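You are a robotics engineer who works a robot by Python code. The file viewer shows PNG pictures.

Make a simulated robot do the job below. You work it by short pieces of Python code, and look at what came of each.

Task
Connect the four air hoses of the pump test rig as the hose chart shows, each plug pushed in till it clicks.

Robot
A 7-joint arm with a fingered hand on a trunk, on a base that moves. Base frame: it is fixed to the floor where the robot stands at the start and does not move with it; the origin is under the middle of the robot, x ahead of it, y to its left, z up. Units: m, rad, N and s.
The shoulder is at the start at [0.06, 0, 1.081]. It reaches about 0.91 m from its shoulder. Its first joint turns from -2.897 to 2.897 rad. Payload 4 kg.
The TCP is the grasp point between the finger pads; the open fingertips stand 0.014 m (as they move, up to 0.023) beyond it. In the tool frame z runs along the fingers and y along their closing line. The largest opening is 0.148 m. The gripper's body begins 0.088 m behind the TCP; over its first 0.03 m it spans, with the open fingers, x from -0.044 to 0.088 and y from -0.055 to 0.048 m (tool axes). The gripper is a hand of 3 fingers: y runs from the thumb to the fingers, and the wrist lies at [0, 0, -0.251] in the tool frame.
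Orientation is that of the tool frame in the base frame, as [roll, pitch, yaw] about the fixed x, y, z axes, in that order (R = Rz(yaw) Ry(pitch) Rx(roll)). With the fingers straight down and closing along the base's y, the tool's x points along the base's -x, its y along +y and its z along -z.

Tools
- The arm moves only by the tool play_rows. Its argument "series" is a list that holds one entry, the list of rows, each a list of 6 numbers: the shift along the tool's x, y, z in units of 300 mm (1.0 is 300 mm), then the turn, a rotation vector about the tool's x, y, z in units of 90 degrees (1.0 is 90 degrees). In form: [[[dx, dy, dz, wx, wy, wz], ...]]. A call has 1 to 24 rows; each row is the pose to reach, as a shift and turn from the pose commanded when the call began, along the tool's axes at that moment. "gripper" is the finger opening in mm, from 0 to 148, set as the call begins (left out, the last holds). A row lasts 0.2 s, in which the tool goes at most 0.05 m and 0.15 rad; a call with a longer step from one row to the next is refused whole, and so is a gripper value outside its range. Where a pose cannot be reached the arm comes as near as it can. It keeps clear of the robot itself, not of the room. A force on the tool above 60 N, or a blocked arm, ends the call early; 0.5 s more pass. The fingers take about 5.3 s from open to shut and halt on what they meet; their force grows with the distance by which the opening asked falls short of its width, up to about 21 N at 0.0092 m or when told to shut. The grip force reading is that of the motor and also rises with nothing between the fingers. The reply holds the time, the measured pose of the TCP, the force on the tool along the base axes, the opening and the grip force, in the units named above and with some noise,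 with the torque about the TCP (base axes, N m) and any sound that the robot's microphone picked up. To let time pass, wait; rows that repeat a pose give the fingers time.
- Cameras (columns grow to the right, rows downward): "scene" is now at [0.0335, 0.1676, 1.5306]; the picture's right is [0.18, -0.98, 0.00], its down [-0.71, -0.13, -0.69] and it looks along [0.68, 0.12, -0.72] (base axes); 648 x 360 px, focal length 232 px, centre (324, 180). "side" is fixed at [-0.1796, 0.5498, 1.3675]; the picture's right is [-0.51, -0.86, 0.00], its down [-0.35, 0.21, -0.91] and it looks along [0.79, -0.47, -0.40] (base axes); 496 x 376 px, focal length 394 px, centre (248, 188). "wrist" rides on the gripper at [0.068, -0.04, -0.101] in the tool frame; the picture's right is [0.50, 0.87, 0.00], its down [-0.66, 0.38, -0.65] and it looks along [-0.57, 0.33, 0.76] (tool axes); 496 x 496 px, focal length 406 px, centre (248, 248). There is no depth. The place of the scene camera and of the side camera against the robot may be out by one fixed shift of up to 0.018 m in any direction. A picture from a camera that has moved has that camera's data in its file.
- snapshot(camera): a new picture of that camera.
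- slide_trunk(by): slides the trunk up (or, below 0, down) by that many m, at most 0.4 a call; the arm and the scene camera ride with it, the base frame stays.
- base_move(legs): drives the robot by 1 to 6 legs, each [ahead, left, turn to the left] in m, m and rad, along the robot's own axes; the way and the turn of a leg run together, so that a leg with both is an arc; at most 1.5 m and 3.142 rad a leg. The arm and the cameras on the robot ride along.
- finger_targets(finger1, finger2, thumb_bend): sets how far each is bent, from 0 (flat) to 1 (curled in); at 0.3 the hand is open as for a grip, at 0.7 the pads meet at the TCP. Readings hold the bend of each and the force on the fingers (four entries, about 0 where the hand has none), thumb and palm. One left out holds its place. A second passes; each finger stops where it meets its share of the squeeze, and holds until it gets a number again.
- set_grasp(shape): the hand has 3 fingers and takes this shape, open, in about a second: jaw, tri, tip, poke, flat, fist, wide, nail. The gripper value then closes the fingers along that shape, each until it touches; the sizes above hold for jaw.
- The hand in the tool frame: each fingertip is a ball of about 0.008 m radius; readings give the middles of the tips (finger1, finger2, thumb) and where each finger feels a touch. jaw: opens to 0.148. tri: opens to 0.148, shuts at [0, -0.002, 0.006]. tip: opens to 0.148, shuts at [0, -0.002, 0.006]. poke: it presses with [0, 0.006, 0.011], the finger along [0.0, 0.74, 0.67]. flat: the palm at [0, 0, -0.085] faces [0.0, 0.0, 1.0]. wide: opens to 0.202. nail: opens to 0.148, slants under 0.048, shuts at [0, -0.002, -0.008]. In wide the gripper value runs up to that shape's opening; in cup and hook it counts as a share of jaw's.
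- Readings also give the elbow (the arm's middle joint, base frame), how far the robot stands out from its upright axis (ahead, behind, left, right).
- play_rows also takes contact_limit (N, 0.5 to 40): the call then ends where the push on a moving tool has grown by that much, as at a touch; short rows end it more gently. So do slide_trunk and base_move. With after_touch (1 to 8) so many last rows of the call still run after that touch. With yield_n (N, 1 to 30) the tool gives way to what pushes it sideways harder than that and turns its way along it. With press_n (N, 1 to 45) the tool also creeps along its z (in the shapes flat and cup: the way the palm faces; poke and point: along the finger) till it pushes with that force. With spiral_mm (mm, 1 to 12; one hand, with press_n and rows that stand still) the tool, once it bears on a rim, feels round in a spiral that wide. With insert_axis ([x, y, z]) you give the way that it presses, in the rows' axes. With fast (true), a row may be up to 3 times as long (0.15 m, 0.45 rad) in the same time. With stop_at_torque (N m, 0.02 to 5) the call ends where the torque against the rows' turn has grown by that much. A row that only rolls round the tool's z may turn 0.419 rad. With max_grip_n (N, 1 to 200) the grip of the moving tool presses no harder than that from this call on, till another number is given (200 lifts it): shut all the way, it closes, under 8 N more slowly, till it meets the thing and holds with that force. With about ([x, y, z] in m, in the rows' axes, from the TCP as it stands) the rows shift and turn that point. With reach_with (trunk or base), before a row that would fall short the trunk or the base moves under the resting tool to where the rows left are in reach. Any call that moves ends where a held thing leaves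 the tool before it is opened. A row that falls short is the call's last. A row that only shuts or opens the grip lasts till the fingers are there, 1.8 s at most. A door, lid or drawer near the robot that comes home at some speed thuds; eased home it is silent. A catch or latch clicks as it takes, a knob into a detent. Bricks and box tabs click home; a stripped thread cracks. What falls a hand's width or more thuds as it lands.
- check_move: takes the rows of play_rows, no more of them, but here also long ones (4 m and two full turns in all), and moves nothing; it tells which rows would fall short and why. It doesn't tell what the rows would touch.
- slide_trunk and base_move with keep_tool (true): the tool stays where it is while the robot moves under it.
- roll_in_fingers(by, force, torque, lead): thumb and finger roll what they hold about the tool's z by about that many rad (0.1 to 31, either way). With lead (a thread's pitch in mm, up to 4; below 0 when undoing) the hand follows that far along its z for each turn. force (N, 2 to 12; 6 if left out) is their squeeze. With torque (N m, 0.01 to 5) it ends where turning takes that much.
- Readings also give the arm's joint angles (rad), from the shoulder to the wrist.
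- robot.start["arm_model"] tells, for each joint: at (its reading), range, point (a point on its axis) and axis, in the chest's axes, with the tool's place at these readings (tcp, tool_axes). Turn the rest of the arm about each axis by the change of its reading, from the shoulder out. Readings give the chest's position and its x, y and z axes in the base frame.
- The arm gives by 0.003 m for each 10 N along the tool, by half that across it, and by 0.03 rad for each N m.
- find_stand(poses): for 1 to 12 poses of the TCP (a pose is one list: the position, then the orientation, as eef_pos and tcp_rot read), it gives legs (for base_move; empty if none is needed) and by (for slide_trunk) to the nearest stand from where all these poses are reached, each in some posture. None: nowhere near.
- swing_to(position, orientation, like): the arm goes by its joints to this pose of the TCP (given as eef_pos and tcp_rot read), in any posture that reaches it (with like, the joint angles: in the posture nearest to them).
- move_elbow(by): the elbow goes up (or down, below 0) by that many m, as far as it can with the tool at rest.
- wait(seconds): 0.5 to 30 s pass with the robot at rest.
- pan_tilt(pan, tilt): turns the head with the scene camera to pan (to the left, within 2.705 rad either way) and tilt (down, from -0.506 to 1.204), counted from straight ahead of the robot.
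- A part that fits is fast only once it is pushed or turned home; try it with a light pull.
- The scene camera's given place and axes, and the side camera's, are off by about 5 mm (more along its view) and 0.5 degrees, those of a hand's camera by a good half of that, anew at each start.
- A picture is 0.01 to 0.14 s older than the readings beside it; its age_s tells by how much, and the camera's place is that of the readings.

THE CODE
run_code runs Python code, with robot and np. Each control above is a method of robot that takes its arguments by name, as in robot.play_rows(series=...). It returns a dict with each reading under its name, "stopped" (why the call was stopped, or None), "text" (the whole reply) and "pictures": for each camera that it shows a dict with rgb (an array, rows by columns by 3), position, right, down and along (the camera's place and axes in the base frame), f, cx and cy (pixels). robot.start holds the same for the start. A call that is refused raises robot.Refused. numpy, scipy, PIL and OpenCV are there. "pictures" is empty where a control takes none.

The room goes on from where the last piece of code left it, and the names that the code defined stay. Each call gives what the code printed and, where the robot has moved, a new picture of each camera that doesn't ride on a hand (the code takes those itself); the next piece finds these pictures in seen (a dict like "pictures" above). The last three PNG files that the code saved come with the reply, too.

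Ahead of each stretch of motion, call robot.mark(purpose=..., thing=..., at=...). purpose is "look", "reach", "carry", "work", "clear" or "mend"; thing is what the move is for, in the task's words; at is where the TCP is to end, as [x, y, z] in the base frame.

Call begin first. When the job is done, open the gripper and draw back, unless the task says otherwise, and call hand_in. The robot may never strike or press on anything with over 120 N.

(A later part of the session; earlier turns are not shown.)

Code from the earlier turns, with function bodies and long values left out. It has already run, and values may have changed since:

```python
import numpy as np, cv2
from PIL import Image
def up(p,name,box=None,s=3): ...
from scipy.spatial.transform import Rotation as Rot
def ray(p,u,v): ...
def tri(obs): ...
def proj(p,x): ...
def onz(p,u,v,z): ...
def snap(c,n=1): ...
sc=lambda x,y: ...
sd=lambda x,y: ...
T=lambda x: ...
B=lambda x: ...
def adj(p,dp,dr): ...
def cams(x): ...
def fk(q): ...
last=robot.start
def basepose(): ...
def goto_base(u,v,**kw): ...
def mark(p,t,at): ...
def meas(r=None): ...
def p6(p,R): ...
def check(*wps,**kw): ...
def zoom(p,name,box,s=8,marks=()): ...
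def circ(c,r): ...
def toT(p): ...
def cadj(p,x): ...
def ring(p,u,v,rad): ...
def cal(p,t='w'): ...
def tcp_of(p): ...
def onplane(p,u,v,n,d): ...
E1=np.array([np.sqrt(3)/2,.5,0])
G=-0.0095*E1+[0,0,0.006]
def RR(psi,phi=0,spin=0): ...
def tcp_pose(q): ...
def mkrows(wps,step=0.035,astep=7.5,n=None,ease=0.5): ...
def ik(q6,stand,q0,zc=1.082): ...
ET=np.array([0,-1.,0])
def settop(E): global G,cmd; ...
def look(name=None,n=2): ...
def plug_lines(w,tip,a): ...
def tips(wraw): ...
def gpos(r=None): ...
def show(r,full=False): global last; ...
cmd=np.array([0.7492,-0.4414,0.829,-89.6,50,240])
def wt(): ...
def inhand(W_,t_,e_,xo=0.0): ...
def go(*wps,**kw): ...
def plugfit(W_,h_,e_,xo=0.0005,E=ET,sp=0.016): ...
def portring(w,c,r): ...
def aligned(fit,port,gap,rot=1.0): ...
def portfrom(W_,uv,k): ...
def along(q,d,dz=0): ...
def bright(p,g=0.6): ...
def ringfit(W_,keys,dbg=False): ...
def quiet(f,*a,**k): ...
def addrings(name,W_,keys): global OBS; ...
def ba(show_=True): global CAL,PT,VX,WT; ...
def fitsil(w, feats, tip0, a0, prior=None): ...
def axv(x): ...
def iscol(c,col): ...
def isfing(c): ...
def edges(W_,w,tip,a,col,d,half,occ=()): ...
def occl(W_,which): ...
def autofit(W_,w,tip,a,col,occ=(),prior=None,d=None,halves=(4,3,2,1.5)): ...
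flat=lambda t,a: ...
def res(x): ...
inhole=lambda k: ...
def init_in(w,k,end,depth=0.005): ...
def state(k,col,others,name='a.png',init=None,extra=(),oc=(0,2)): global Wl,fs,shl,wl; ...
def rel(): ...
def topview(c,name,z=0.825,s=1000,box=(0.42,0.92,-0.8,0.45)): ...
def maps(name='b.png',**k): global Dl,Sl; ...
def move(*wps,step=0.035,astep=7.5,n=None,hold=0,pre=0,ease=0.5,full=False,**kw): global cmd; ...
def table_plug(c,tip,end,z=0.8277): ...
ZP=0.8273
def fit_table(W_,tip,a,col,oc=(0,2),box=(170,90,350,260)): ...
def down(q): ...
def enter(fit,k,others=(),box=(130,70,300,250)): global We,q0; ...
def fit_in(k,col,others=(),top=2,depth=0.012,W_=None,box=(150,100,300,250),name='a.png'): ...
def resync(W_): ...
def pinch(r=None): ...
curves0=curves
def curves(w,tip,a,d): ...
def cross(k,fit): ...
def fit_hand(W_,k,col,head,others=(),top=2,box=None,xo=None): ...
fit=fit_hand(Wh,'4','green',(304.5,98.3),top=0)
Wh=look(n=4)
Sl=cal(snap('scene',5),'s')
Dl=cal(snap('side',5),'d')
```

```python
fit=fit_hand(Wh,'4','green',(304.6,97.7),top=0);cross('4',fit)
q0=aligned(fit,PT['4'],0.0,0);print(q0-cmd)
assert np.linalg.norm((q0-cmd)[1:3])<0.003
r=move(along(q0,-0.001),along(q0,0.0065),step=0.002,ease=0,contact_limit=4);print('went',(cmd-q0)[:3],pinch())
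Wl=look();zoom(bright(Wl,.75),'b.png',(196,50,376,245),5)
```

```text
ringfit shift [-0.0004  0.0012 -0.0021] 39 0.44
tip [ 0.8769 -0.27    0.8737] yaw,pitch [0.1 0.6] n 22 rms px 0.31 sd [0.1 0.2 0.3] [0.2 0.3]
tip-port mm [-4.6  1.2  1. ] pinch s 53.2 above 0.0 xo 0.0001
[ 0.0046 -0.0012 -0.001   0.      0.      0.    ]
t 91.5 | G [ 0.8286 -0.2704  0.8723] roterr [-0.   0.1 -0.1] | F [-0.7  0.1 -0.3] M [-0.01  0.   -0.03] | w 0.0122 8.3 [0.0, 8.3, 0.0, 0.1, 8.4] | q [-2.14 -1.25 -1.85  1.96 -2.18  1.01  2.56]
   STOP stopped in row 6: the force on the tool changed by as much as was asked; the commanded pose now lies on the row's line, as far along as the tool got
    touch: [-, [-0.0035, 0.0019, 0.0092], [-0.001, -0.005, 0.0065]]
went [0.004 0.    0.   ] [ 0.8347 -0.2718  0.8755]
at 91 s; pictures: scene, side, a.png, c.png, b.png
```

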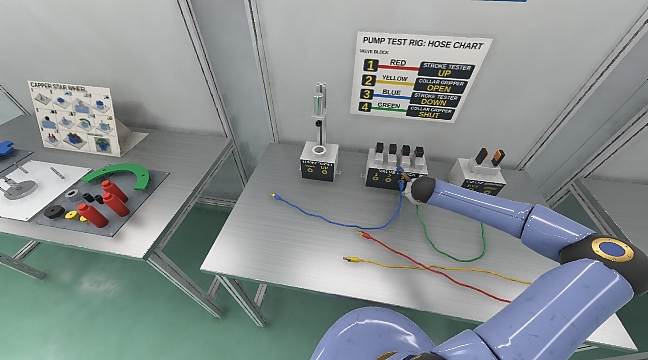

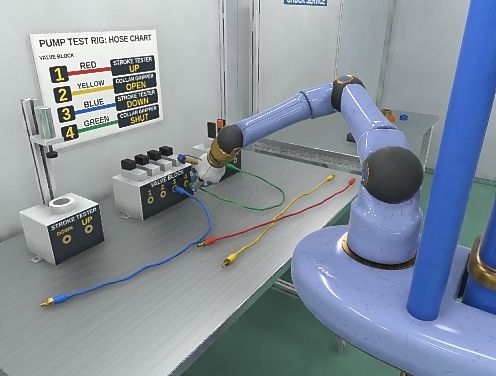

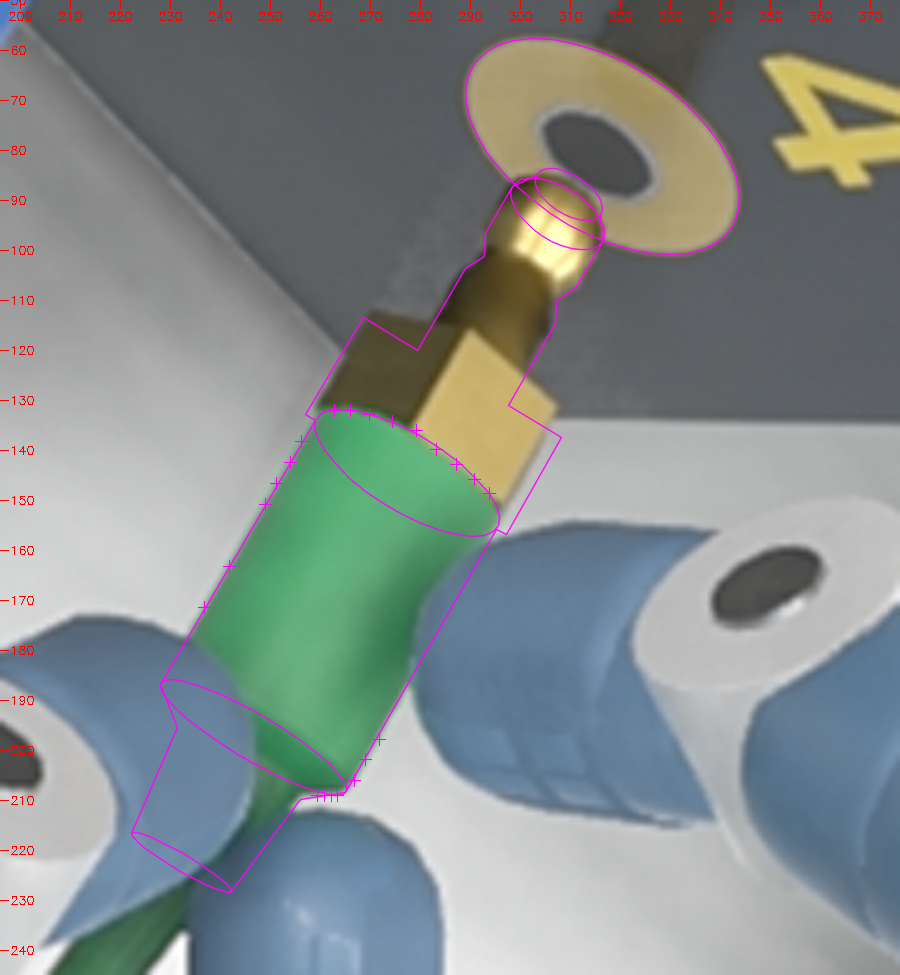

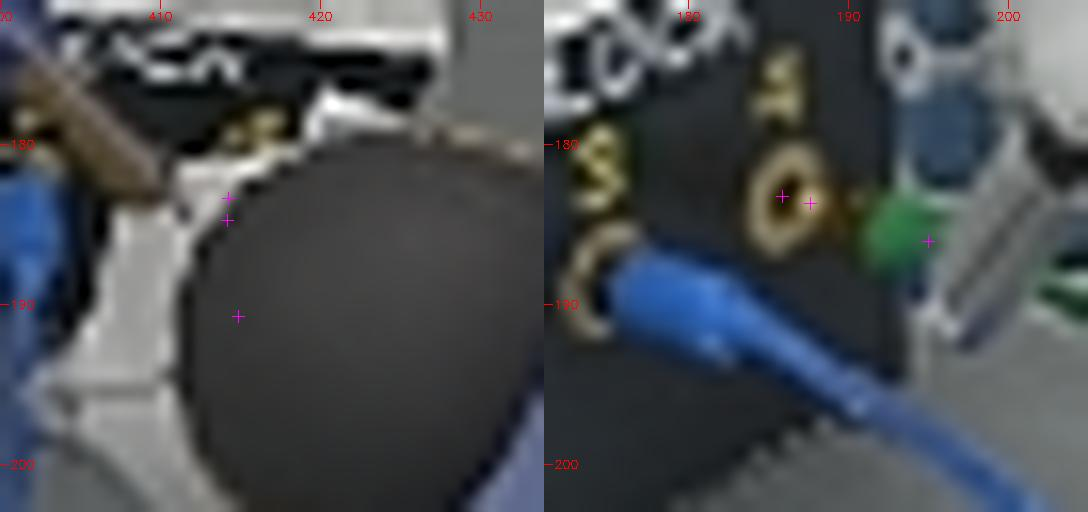

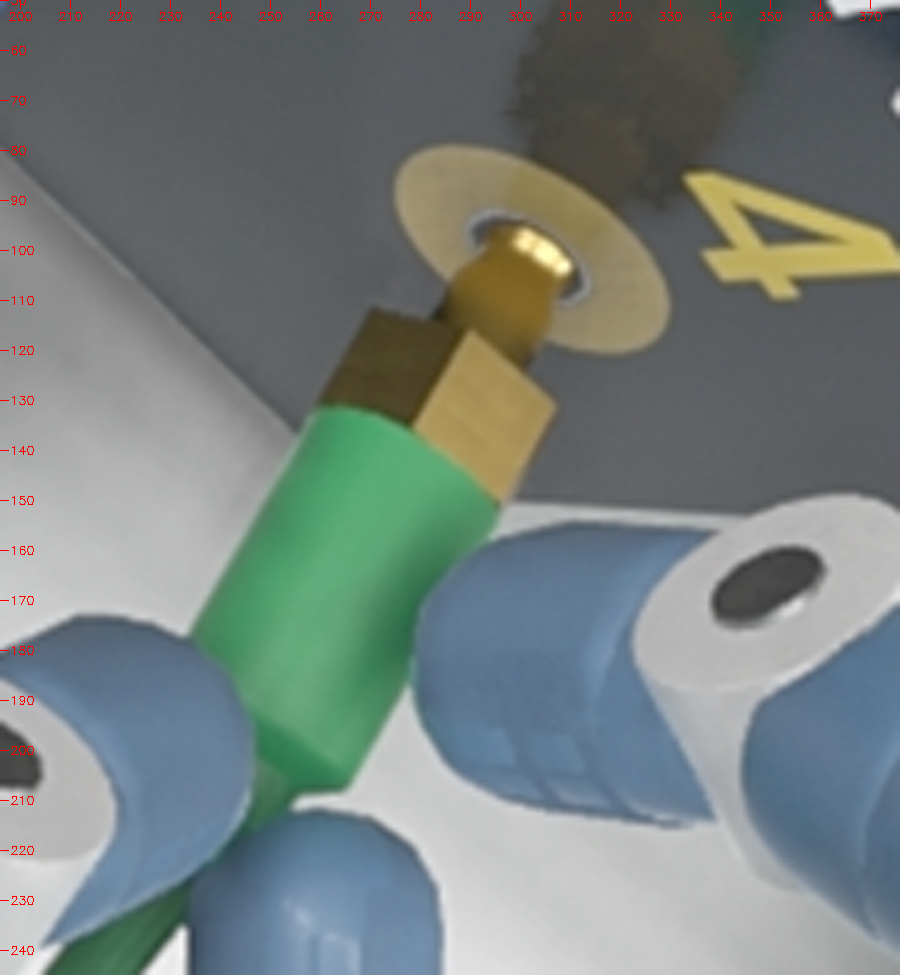

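```python
r=move(along(cmd,0.013,0.0005),step=0.0025,ease=0,hold=2);print('went',(cmd-q0)[:3],T(r['mean force']),pinch(),r['fingertips'])
Wl=look();zoom(bright(Wl,.75),'b.png',(196,50,376,245),5)
```

```text
t 93.2 | G [ 0.8392 -0.2693  0.8729] roterr [0.  0.3 0.1] | F [-9.6  0.8  0.6] M [-0.    0.07  0.04] | w 0.0123 10.5 [0.0, 9.8, 0.0, 0.0, 12.2] | q [-2.17 -1.26 -1.85  1.91 -2.16  1.    2.53]
    mean force: [-11.21, -3.98, -0.52]
    touch: [-, [-0.005, 0.0009, 0.0091], [0.0001, -0.0059, 0.0074]]
went [0.017  0.0001 0.0005] [-11.8489   1.0525  -0.52  ] [ 0.8453 -0.2699  0.8753] [[0.0177, 0.0088, 0.0058], [-0.0053, 0.0071, 0.003], [-0.0002, -0.0098, 0.0038]]
at 93 s; pictures: scene, side, b.png
```

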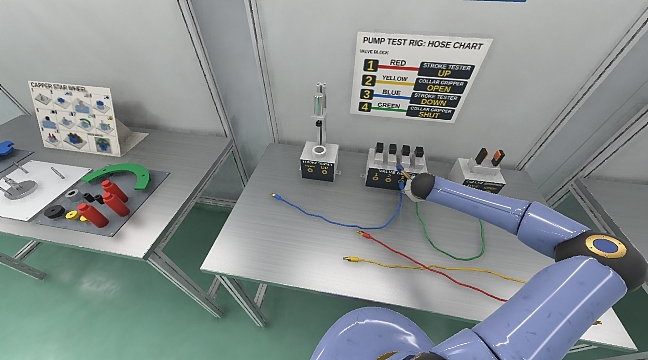

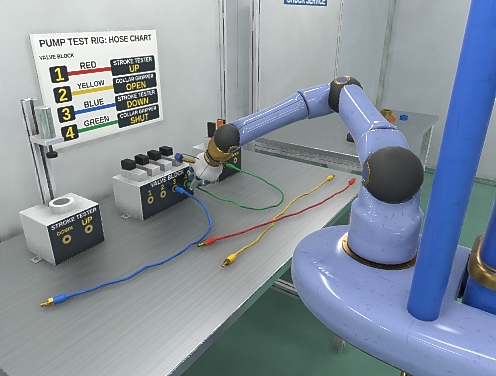

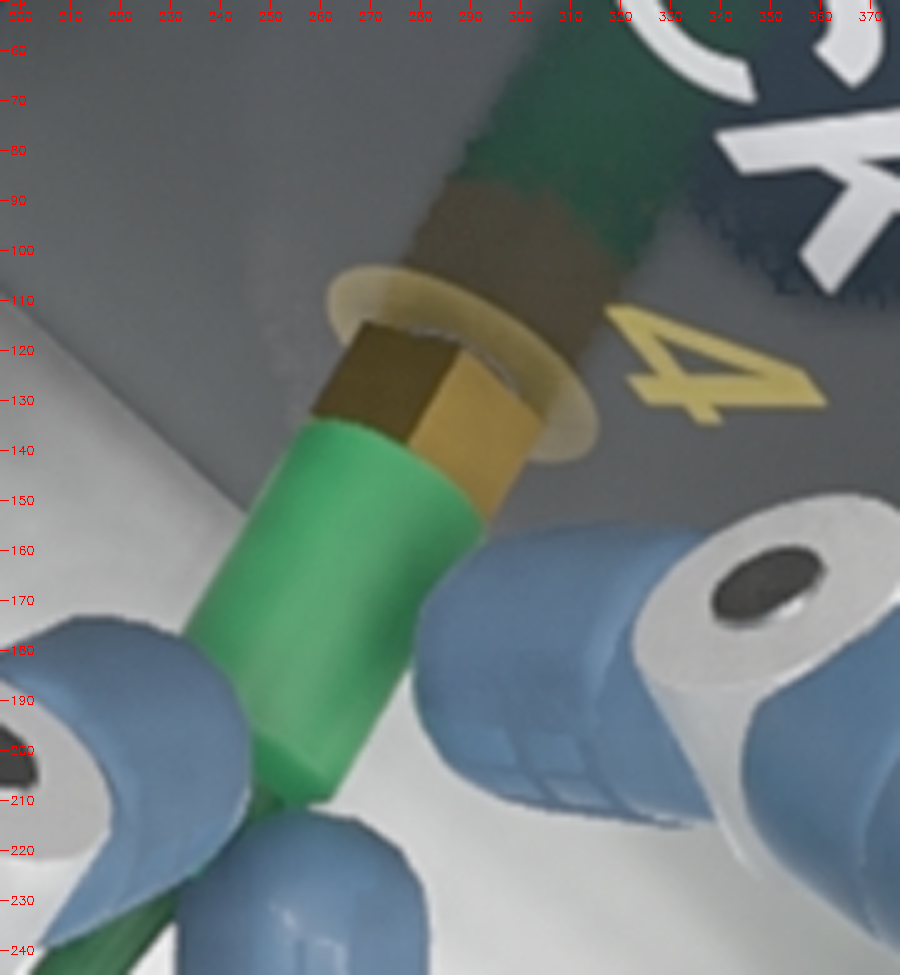

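```python
def home(d=0.005,dz=0.0005):
    F=T(last['mean force'])
    r=move(along(cmd,d,dz+np.clip(F[2]*.0006,-.0015,.002))+[0,np.clip(F[1]*.0005,-.001,.001),0,0,0,0],n=3,ease=0,hold=2);print('went',(cmd-q0)[:3],T(r['mean force']),pinch())
    return 'snap' in r['text'] or 'click' in r['text']
def tug(k,col,top,others=()):
    F=T(last['mean force']);d=min(0.0125,-F[0]*.00055+.0045)
    r=move(along(cmd,-d,-.7*(cmd[2]-q0[2])),n=4,ease=0,hold=2);print('pull',T(r['mean force']))
    try: fit_in(k,col,others,top=top,depth=0.015,box={2:(150,100,300,250),0:(196,90,346,240)}[top])
    except Exception as e: print(e);zoom(bright(look(),.75),'a.png',(140,80,356,270),5)
if home(): tug('4','green',0)
else: zoom(bright(look(),.75),'b.png',(196,50,376,245),5)
```

```text
t 94.3 | G [ 0.8415 -0.2699  0.8738] roterr [-0.   0.5  0. ] | F [-18.3   0.5   0.1] M [-0.02  0.12  0.02] | w 0.0119 13.4 [0.0, 11.3, 0.0, 0.0, 14.8] | q [-2.17 -1.26 -1.85  1.9  -2.15  1.    2.52]
    mean force: [-15.85, -6.42, 0.22]
    touch: [-, [-0.0043, 0.0027, 0.0086], [0.0009, -0.0059, 0.0076]]
    heard: snap
went [0.022  0.0006 0.0007] [-17.0836   0.7676   0.22  ] [ 0.8482 -0.2711  0.8771]
t 95.6 | G [ 0.8375 -0.2701  0.873 ] roterr [-0.  -0.1 -0.1] | F [7.6 0.5 0.5] M [-0.02 -0.06 -0.01] | w 0.0118 8.2 [0.0, 9.1, 0.1, 0.1, 7.5] | q [-2.16 -1.26 -1.85  1.93 -2.18  1.    2.55]
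    mean force: [6.28, 2.77, 0.51]
    touch: [-, [-0.004, 0.0023, 0.0098], [-0.0019, -0.0044, 0.0059]]
pull [ 6.8631 -0.0984  0.51  ]
tip [ 0.8975 -0.271   0.8728] yaw,pitch [-0.1  0.3] n 27 rms px 0.44 sd [0.2 0.4 0.5] [0.8 1. ]
tip-port mm [16.   0.2  0.1] pinch s 54.5 above 0.9 centres above 4.7 sh [ 0.0001  0.0004 -0.0011]
at 96 s; pictures: scene, side, a.png
```

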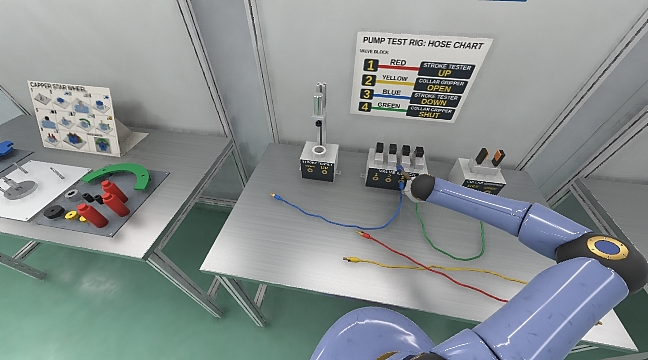

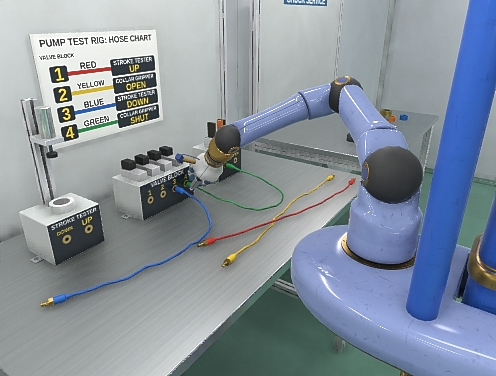

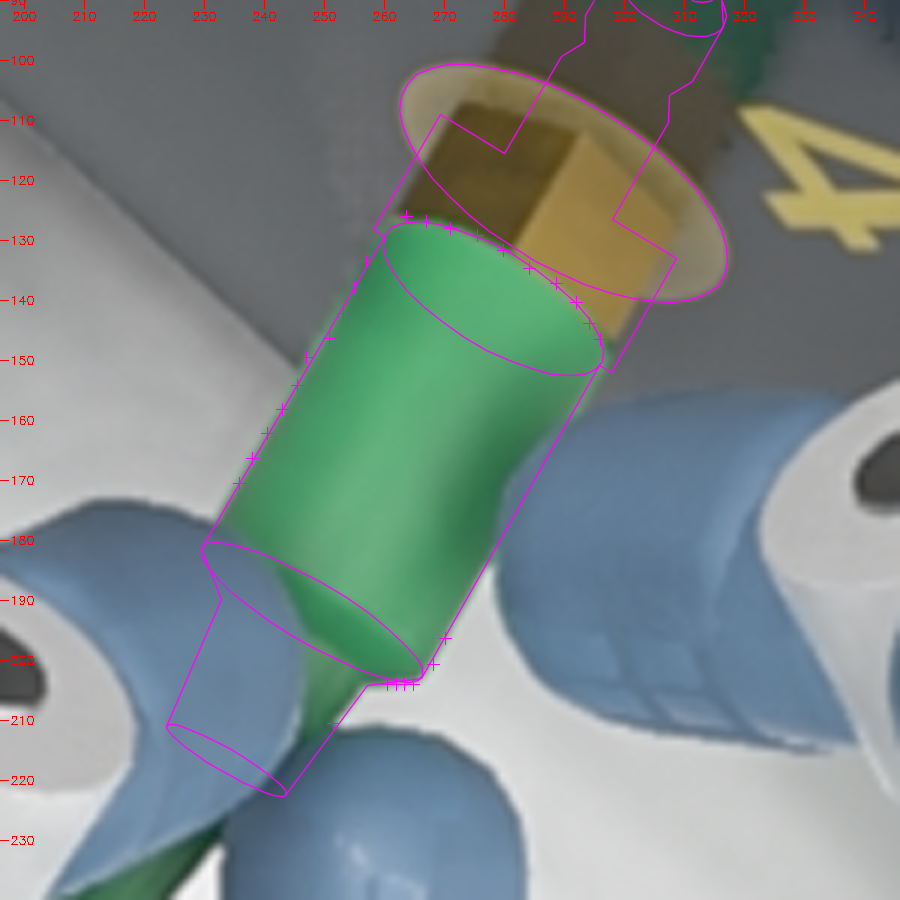

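```python
mark('clear','green hose plug',[0.78,-0.26,0.935])
r=go(cmd+[-0.012,0,0.025,0,0,0],[0.78,-0.255,0.925,0,44,0],step=0.02,pre=2,gripper=24,ease=0.2)
Wl=look();resync(Wl)
maps(s=2500,box=(0.50,0.72,-0.3,0.2))
check([0.68,-0.16,0.905,50,48,0],[0.636,-0.122,0.853,67,50,0])
check([0.68,-0.16,0.905,50,48,100],[0.636,-0.122,0.853,67,50,120])
```

```text
t 97.7 | G [ 0.7807 -0.2567  0.9263] roterr [-0.3 -0.2 -0.2] | F [1.1 0.5 0.6] M [-0.02  0.02  0.  ] | w 0.0242 0.0 [0.1, 0.0, 0.1, 0.0, 0.0] | q [-1.92 -1.15 -1.71  2.16 -2.07  0.85  2.33]
resync [ 0.0005 -0.0019  0.0006]
every row is in reach
fingertips at the last pose, as now bent (base frame): [[0.629, 0.174, 0.874], [0.647, 0.155, 0.851], [0.612, 0.154, 0.851]]
every row is in reach
fingertips at the last pose, as now bent (base frame): [[0.604, 0.145, 0.841], [0.621, 0.165, 0.864], [0.639, 0.146, 0.841]]
at 98 s; pictures: scene, side, b.png
```

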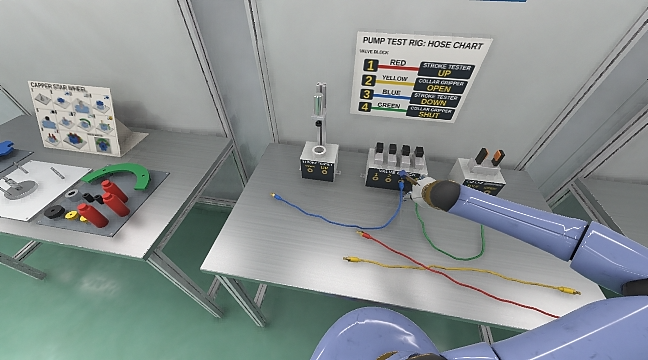

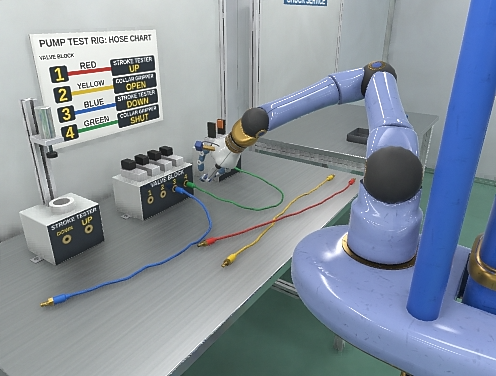

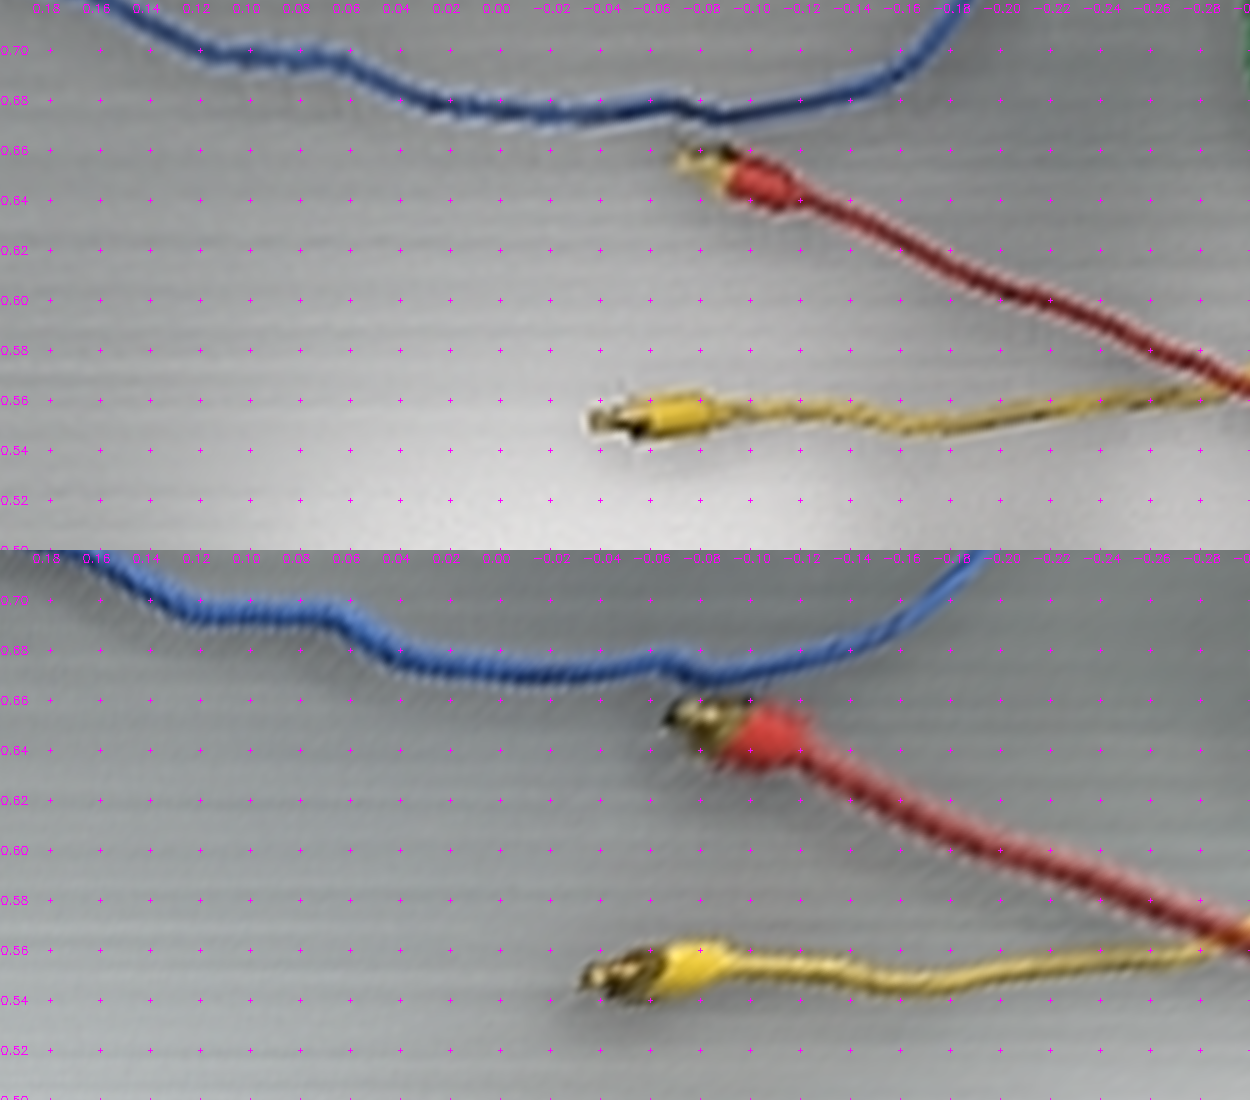

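```python
mark('reach','red hose plug',[0.639,-0.122,0.838])
r=go([0.68,-0.16,0.905,50,48,0],[0.638,-0.125,0.853,71,50,0],step=0.022,gripper=17)
Wg=look();zoom(Wg,'b.png',(146,80,326,250),5,plug_lines(cal(Wg),np.array([0.656,-0.070,.8277]),axv([np.radians(71),0])));print(last['fingertips'])
```

```text
t 100.4 | G [ 0.6393 -0.1241  0.8513] roterr [-0.2 -0.1 -0.1] | F [ 0.6 -0.4  0.9] M [ 0.01 -0.03 -0.02] | w 0.0157 0.0 [0.0, 0.0, 0.1, 0.0, 0.0] | q [-1.78 -1.42 -1.84  2.22 -0.97  0.52  0.21]
[[0.0146, 0.0084, 0.006], [-0.0133, 0.0082, 0.0059], [-0.0001, -0.0152, 0.0069]]
at 100 s; pictures: scene, side, b.png
```

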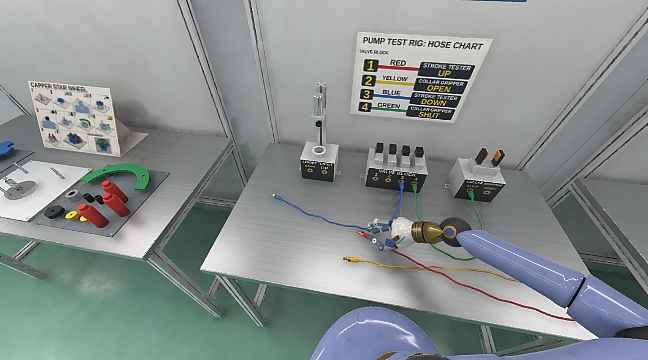

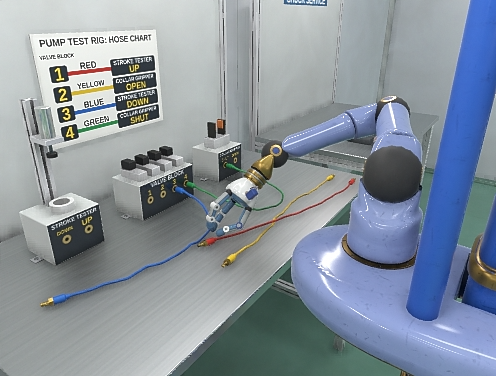

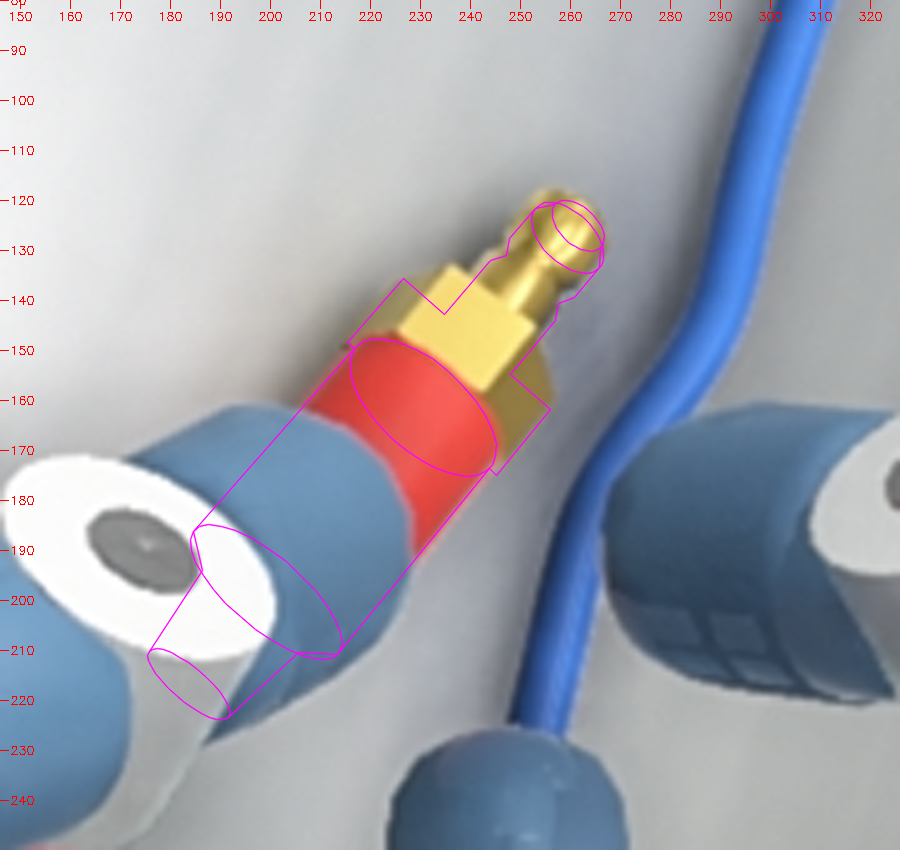

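```python
def fit_table(W_,head,yaw,col,box=None):
    box=box or (146,80,346,250)
    p,R=tcp_of(W_);g=p+R@G;w=cal(W_);gm=(g+gpos(W_['r'])+cmd[:3])/3;w['position']=w['position']+gm-g
    a=axv([np.radians(yaw),0]);tip=onz(w,*head,ZP)+a*.004
    f=autofit(W_,w,tip,a,col,occl(W_,(0,2))+[(np.array(head),22)],lambda t,a:np.r_[(t[2]-ZP)/.0001,a[2]/.002,(proj(w,t-a*.004)-head)/.3],halves=(7,6,5,4,3,2))
    zoom(W_,'a.png',box,5,plug_lines(w,*f[:2])+list(f[2].values()))
    q=cmd.copy();q[:3]=f[0]-f[1]*0.0548+(cmd[:3]-gm);q[3]=np.degrees(np.arctan2(f[1][1],f[1][0]));print('grasp',q)
    return q
def down(q):
    a=q.copy();a[2]=0.840;b=q.copy();b[2]=0.8245
    return move(a,b,step=0.004,ease=0.6,contact_limit=12)
def grip(top):
    b=[0.85]*3;b[top]=0.637
    r=show(robot.finger_targets(finger1=b[0],finger2=b[1],thumb_bend=b[2]));print(r['fingertips'],r['bend'])
    zoom(look(),'b.png',(140,80,356,280),5)
q=fit_table(Wg,(257,127.7),71,'red')
assert np.linalg.norm(q[:2]-cmd[:2])<0.006 and abs(q[3]-71)<4
r=down(q);print(r['fingertips']);grip(0)
```

```text
tip [ 0.6561 -0.0692  0.8273] yaw,pitch [73.4  0. ] n 19 rms px 0.34 sd [0.2 0.1 0.1] [0.5 0.1]
grasp [ 0.6399 -0.1226  0.8285 73.3801 50.      0.    ]
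t 102.5 | G [ 0.64   -0.1207  0.8264] roterr [ 0.1 -0.1 -0.1] | F [-2.5  1.2 10.4] M [0.05 0.11 0.03] | w 0.0167 0.1 [0.0, 1.4, 0.1, 0.0, 9.2] | q [-1.86 -1.35 -1.98  2.17 -0.73  0.43 -0.08]
    touch: [-, [-0.0199, 0.0088, 0.011], [-0.0052, -0.0129, 0.0129]]
[[0.0146, 0.0084, 0.006], [-0.0137, 0.0088, 0.005], [0.0006, -0.0136, 0.0044]]
t 103.5 | G [ 0.6412 -0.1222  0.8231] roterr [-0.1 -0.  -0.2] | F [-0.1 -0.4  1.6] M [-0.01  0.    0.  ] | w 0.0098 7.5 [0.1, 6.5, 0.1, 0.1, 8.3] | q [-1.86 -1.35 -1.98  2.16 -0.73  0.43 -0.08]
    mean force: [-0.68, -0.14, 4.14]
    touch: [-, [-0.0071, 0.0051, 0.005], [-0.0022, -0.0029, 0.0067]]
[[0.0176, 0.0103, 0.0058], [-0.0093, 0.0097, 0.0042], [-0.0003, -0.0067, 0.0038]] [0.63, 0.68, 0.69]
at 104 s; pictures: scene, side, a.png, b.png
```

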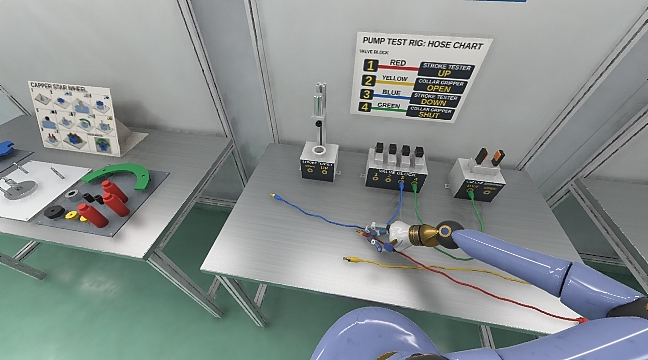

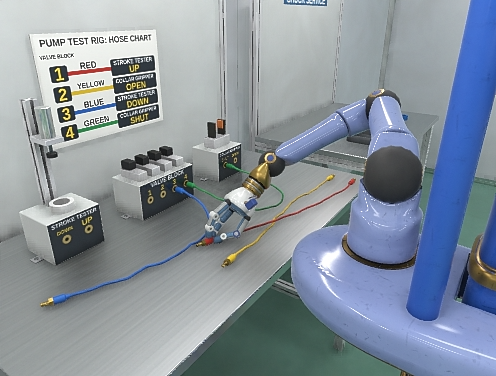

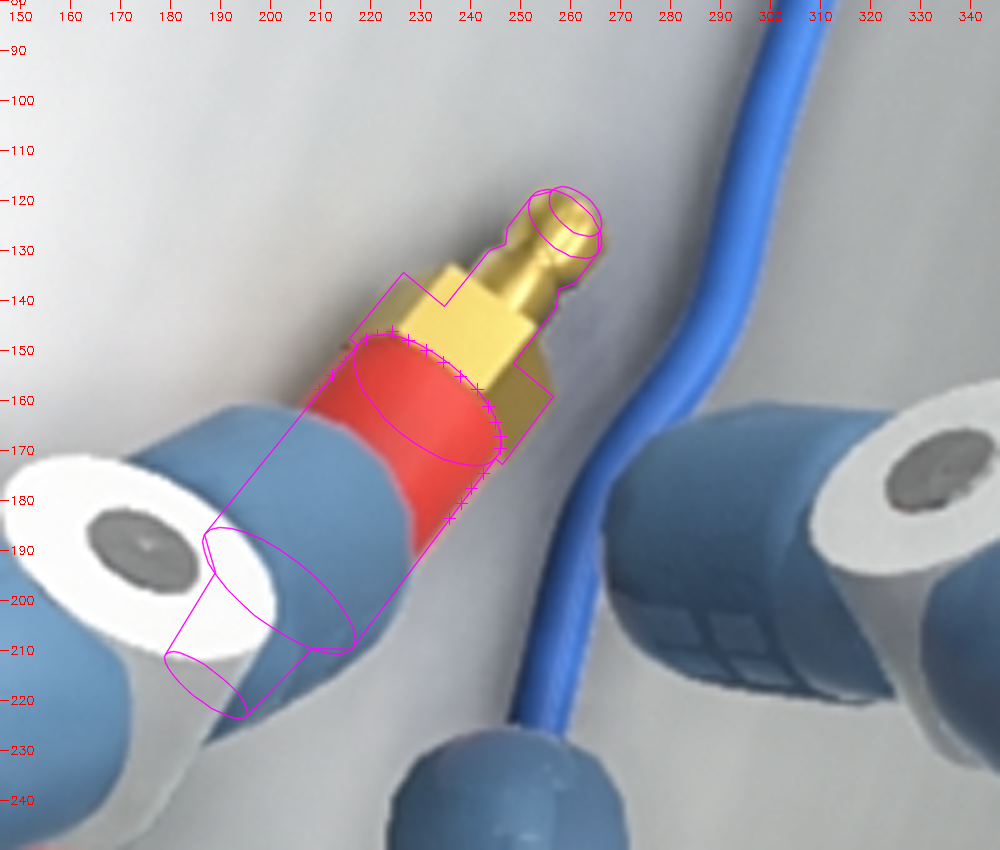

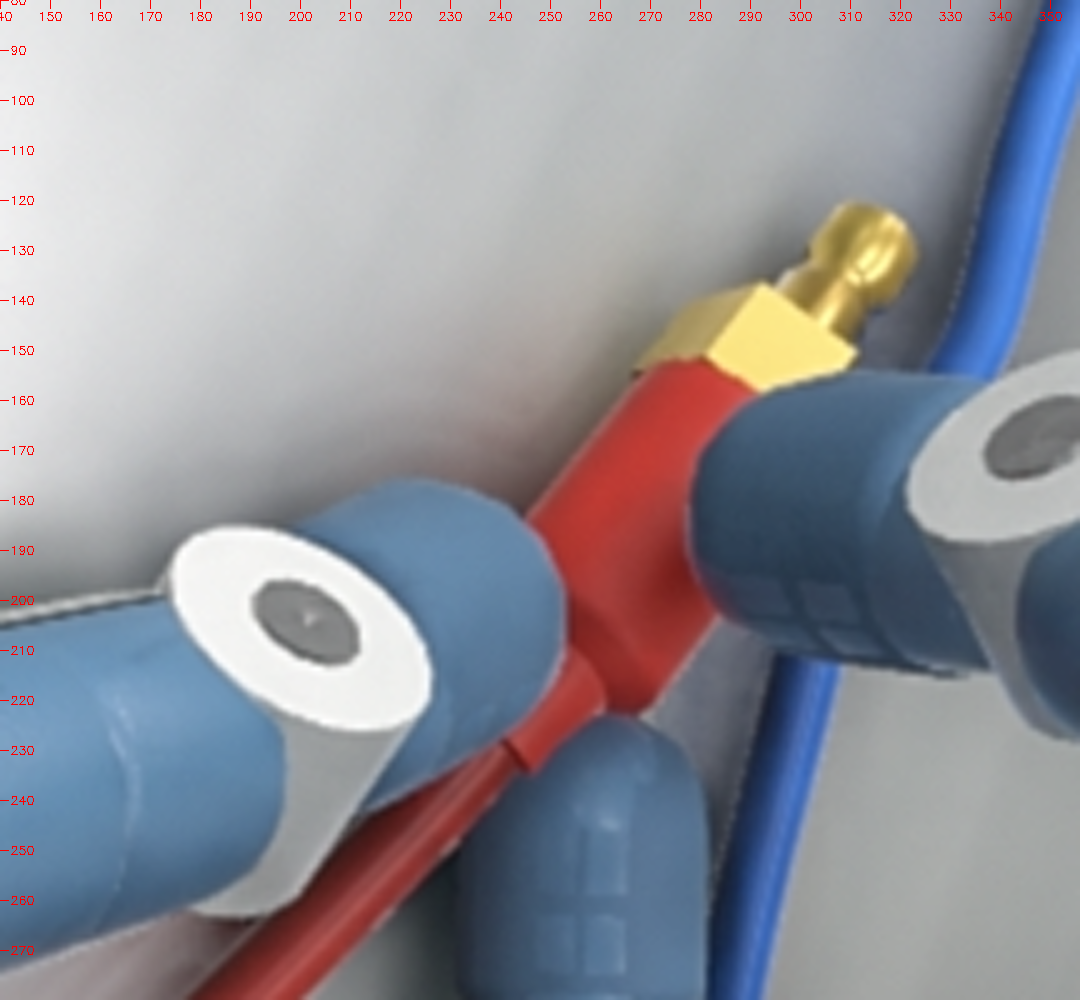

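```python
mark('carry','red hose plug to stroke tester UP',[0.825,0.0843,0.88])
r=go([0.643,-0.12,0.86,72,50,0],[0.655,-0.125,0.88,62,50,0],step=0.018)
b0=basepose()[0]
r=show(goto_base(0.18,0.045));b1=basepose()[0];print(b1)
cmd[:2]+=b1-b0
R_=meas()[1];cmd[3]+=np.degrees(Rot.from_matrix(R_@RR(*cmd[3:]).T).as_rotvec()[2])*0.5
resync(look())
r=go([0.74,0.10,0.878,22,50,0],[0.808,0.0843,0.868,0,50,0],step=0.02,astep=6)
Wh=look(n=4);zoom(bright(Wh,.75),'a.png',(216,50,386,250),6);maps()
```

```text
t 105.0 | G [ 0.6548 -0.1251  0.8793] roterr [-0.2  0.1 -0.2] | F [-0.4  0.3  0.4] M [ 0.01 -0.03  0.05] | w 0.0098 6.5 [0.0, 6.0, 0.1, 0.0, 6.3] | q [-1.84 -1.12 -1.93  2.28 -0.58  0.24  0.07]
    touch: [-, [-0.0065, 0.0058, 0.0046], [-0.003, -0.0021, 0.0052]]
t 107.0 | G [0.6555 0.1073 0.8785] roterr [-0.2  0.1 -0.2] | F [-0.8 -0.2 -0.1] M [0.06 0.01 0.  ] | w 0.0098 5.8 [0.1, 6.1, 0.0, 0.1, 6.1] | q [-1.84 -1.12 -1.94  2.28 -0.58  0.24  0.07]
    touch: [-, [-0.0066, 0.0049, 0.0051], [-0.0025, -0.0026, 0.0052]]
[0.1808 0.0424]
resync [-0.0009  0.0027 -0.0017]
t 109.5 | G [0.8088 0.0849 0.8679] roterr [-0.1  0.3  0.1] | F [-0.1  0.  -0.3] M [0.01 0.03 0.04] | w 0.0098 5.8 [0.0, 6.1, 0.0, 0.0, 6.3] | q [-2.52 -0.89 -2.28  2.14  0.62 -0.75  0.06]
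    touch: [-, [-0.0076, 0.0052, 0.0048], [-0.0018, -0.0021, 0.0061]]
at 110 s; pictures: scene, side, a.png, b.png
```

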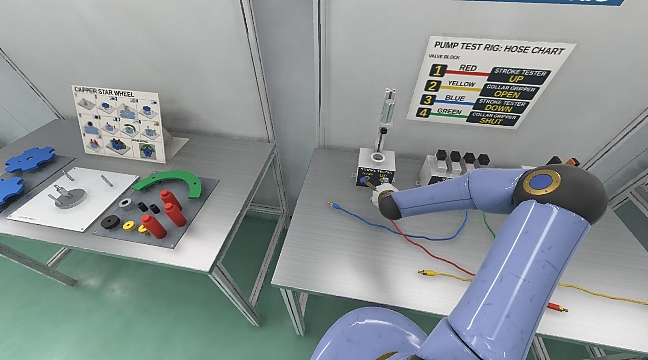

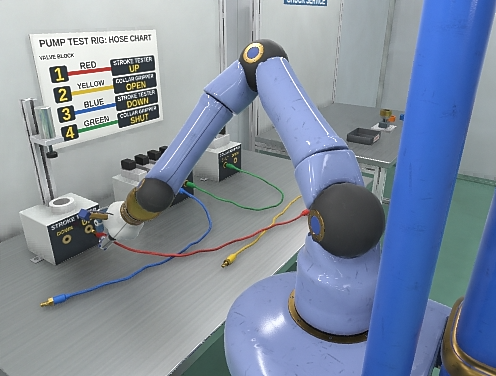

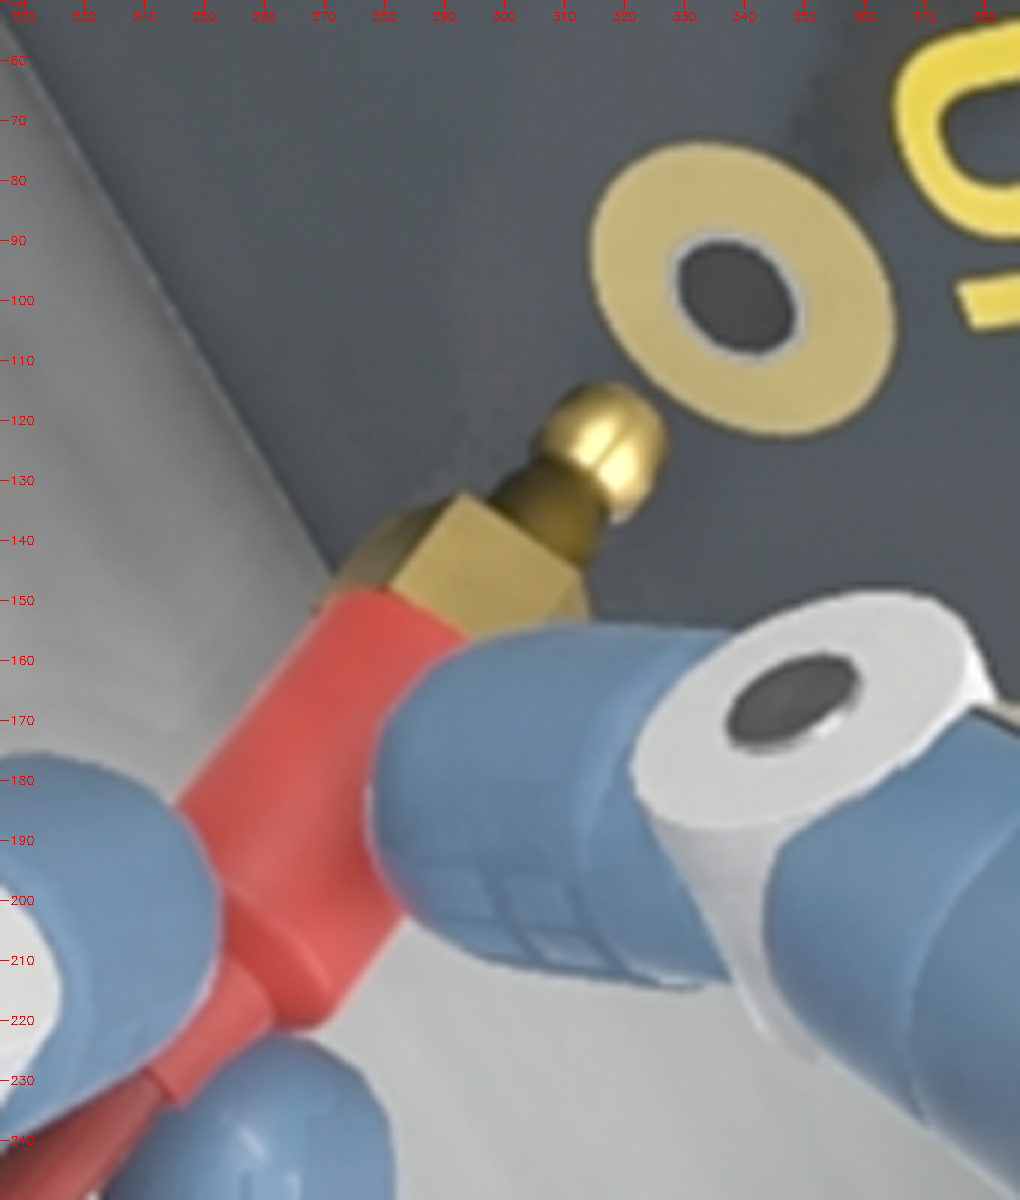

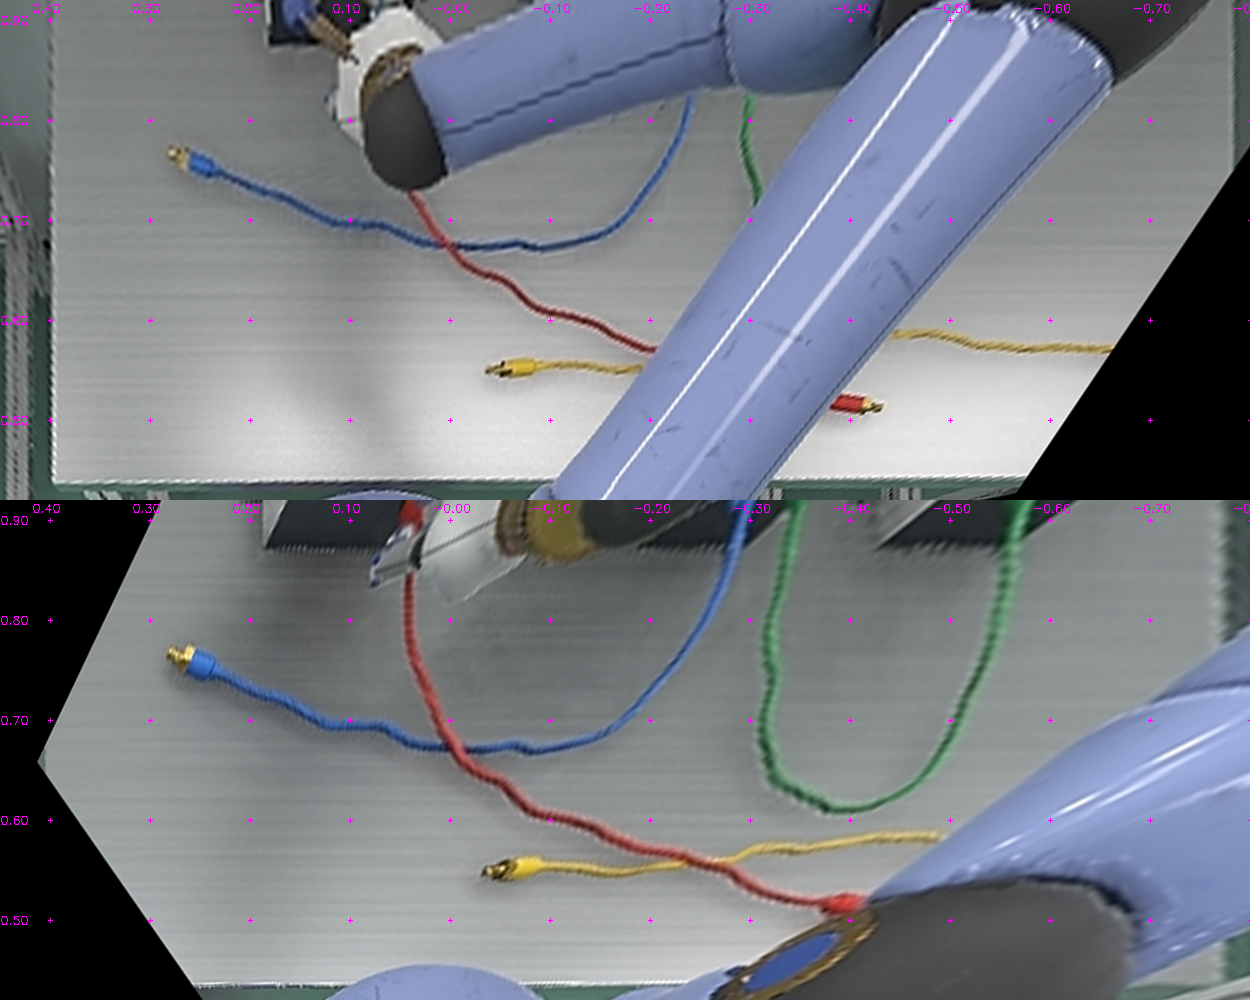

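```python
fit=fit_hand(Wh,'UP','red',(315.9,125.2),top=0);cross('UP',fit)
import shutil;shutil.copy('a.png','b.png')
assert abs(fit[3][1])<.15 and abs(fit[3][2])<.15
mark('work','red hose plug into stroke tester UP',[0.845,0.0843,0.88])
r=go(aligned(fit,PT['UP'],0.004),n=4)
Wh=look(n=4);fit=fit_hand(Wh,'UP','red',(315.9,125.2),top=0)
```

```text
ringfit shift [ 0.0011  0.0009 -0.0009] 48 0.24
tip [0.867  0.0856 0.8731] yaw,pitch [3.8 4.6] n 28 rms px 0.53 sd [0.2 0.2 0.2] [0.2 0.3]
tip-port mm [-13.4   1.3   0.3] pinch s 53.7 above 1.1 xo 0.0036
t 110.8 | G [0.8192 0.0864 0.8731] roterr [-0.  -0.2 -0.2] | F [0.5 0.2 0.4] M [-0.   -0.01  0.03] | w 0.0098 5.9 [0.1, 6.0, 0.1, 0.1, 6.5] | q [-2.52 -0.91 -2.2   2.05  0.88 -0.76 -0.14]
    touch: [-, [-0.0064, 0.0053, 0.0051], [-0.0019, -0.0021, 0.0059]]
ringfit shift [ 0.001  -0.     -0.0019] 40 0.37
tip [0.8772 0.0839 0.8738] yaw,pitch [-0.3 -0.2] n 27 rms px 0.63 sd [0.2 0.2 0.3] [0.2 0.4]
tip-port mm [-3.2 -0.4  1.1] pinch s 53.3 above 1.0 xo 0.0034
at 111 s; pictures: scene, side, c.png, b.png, a.png
```

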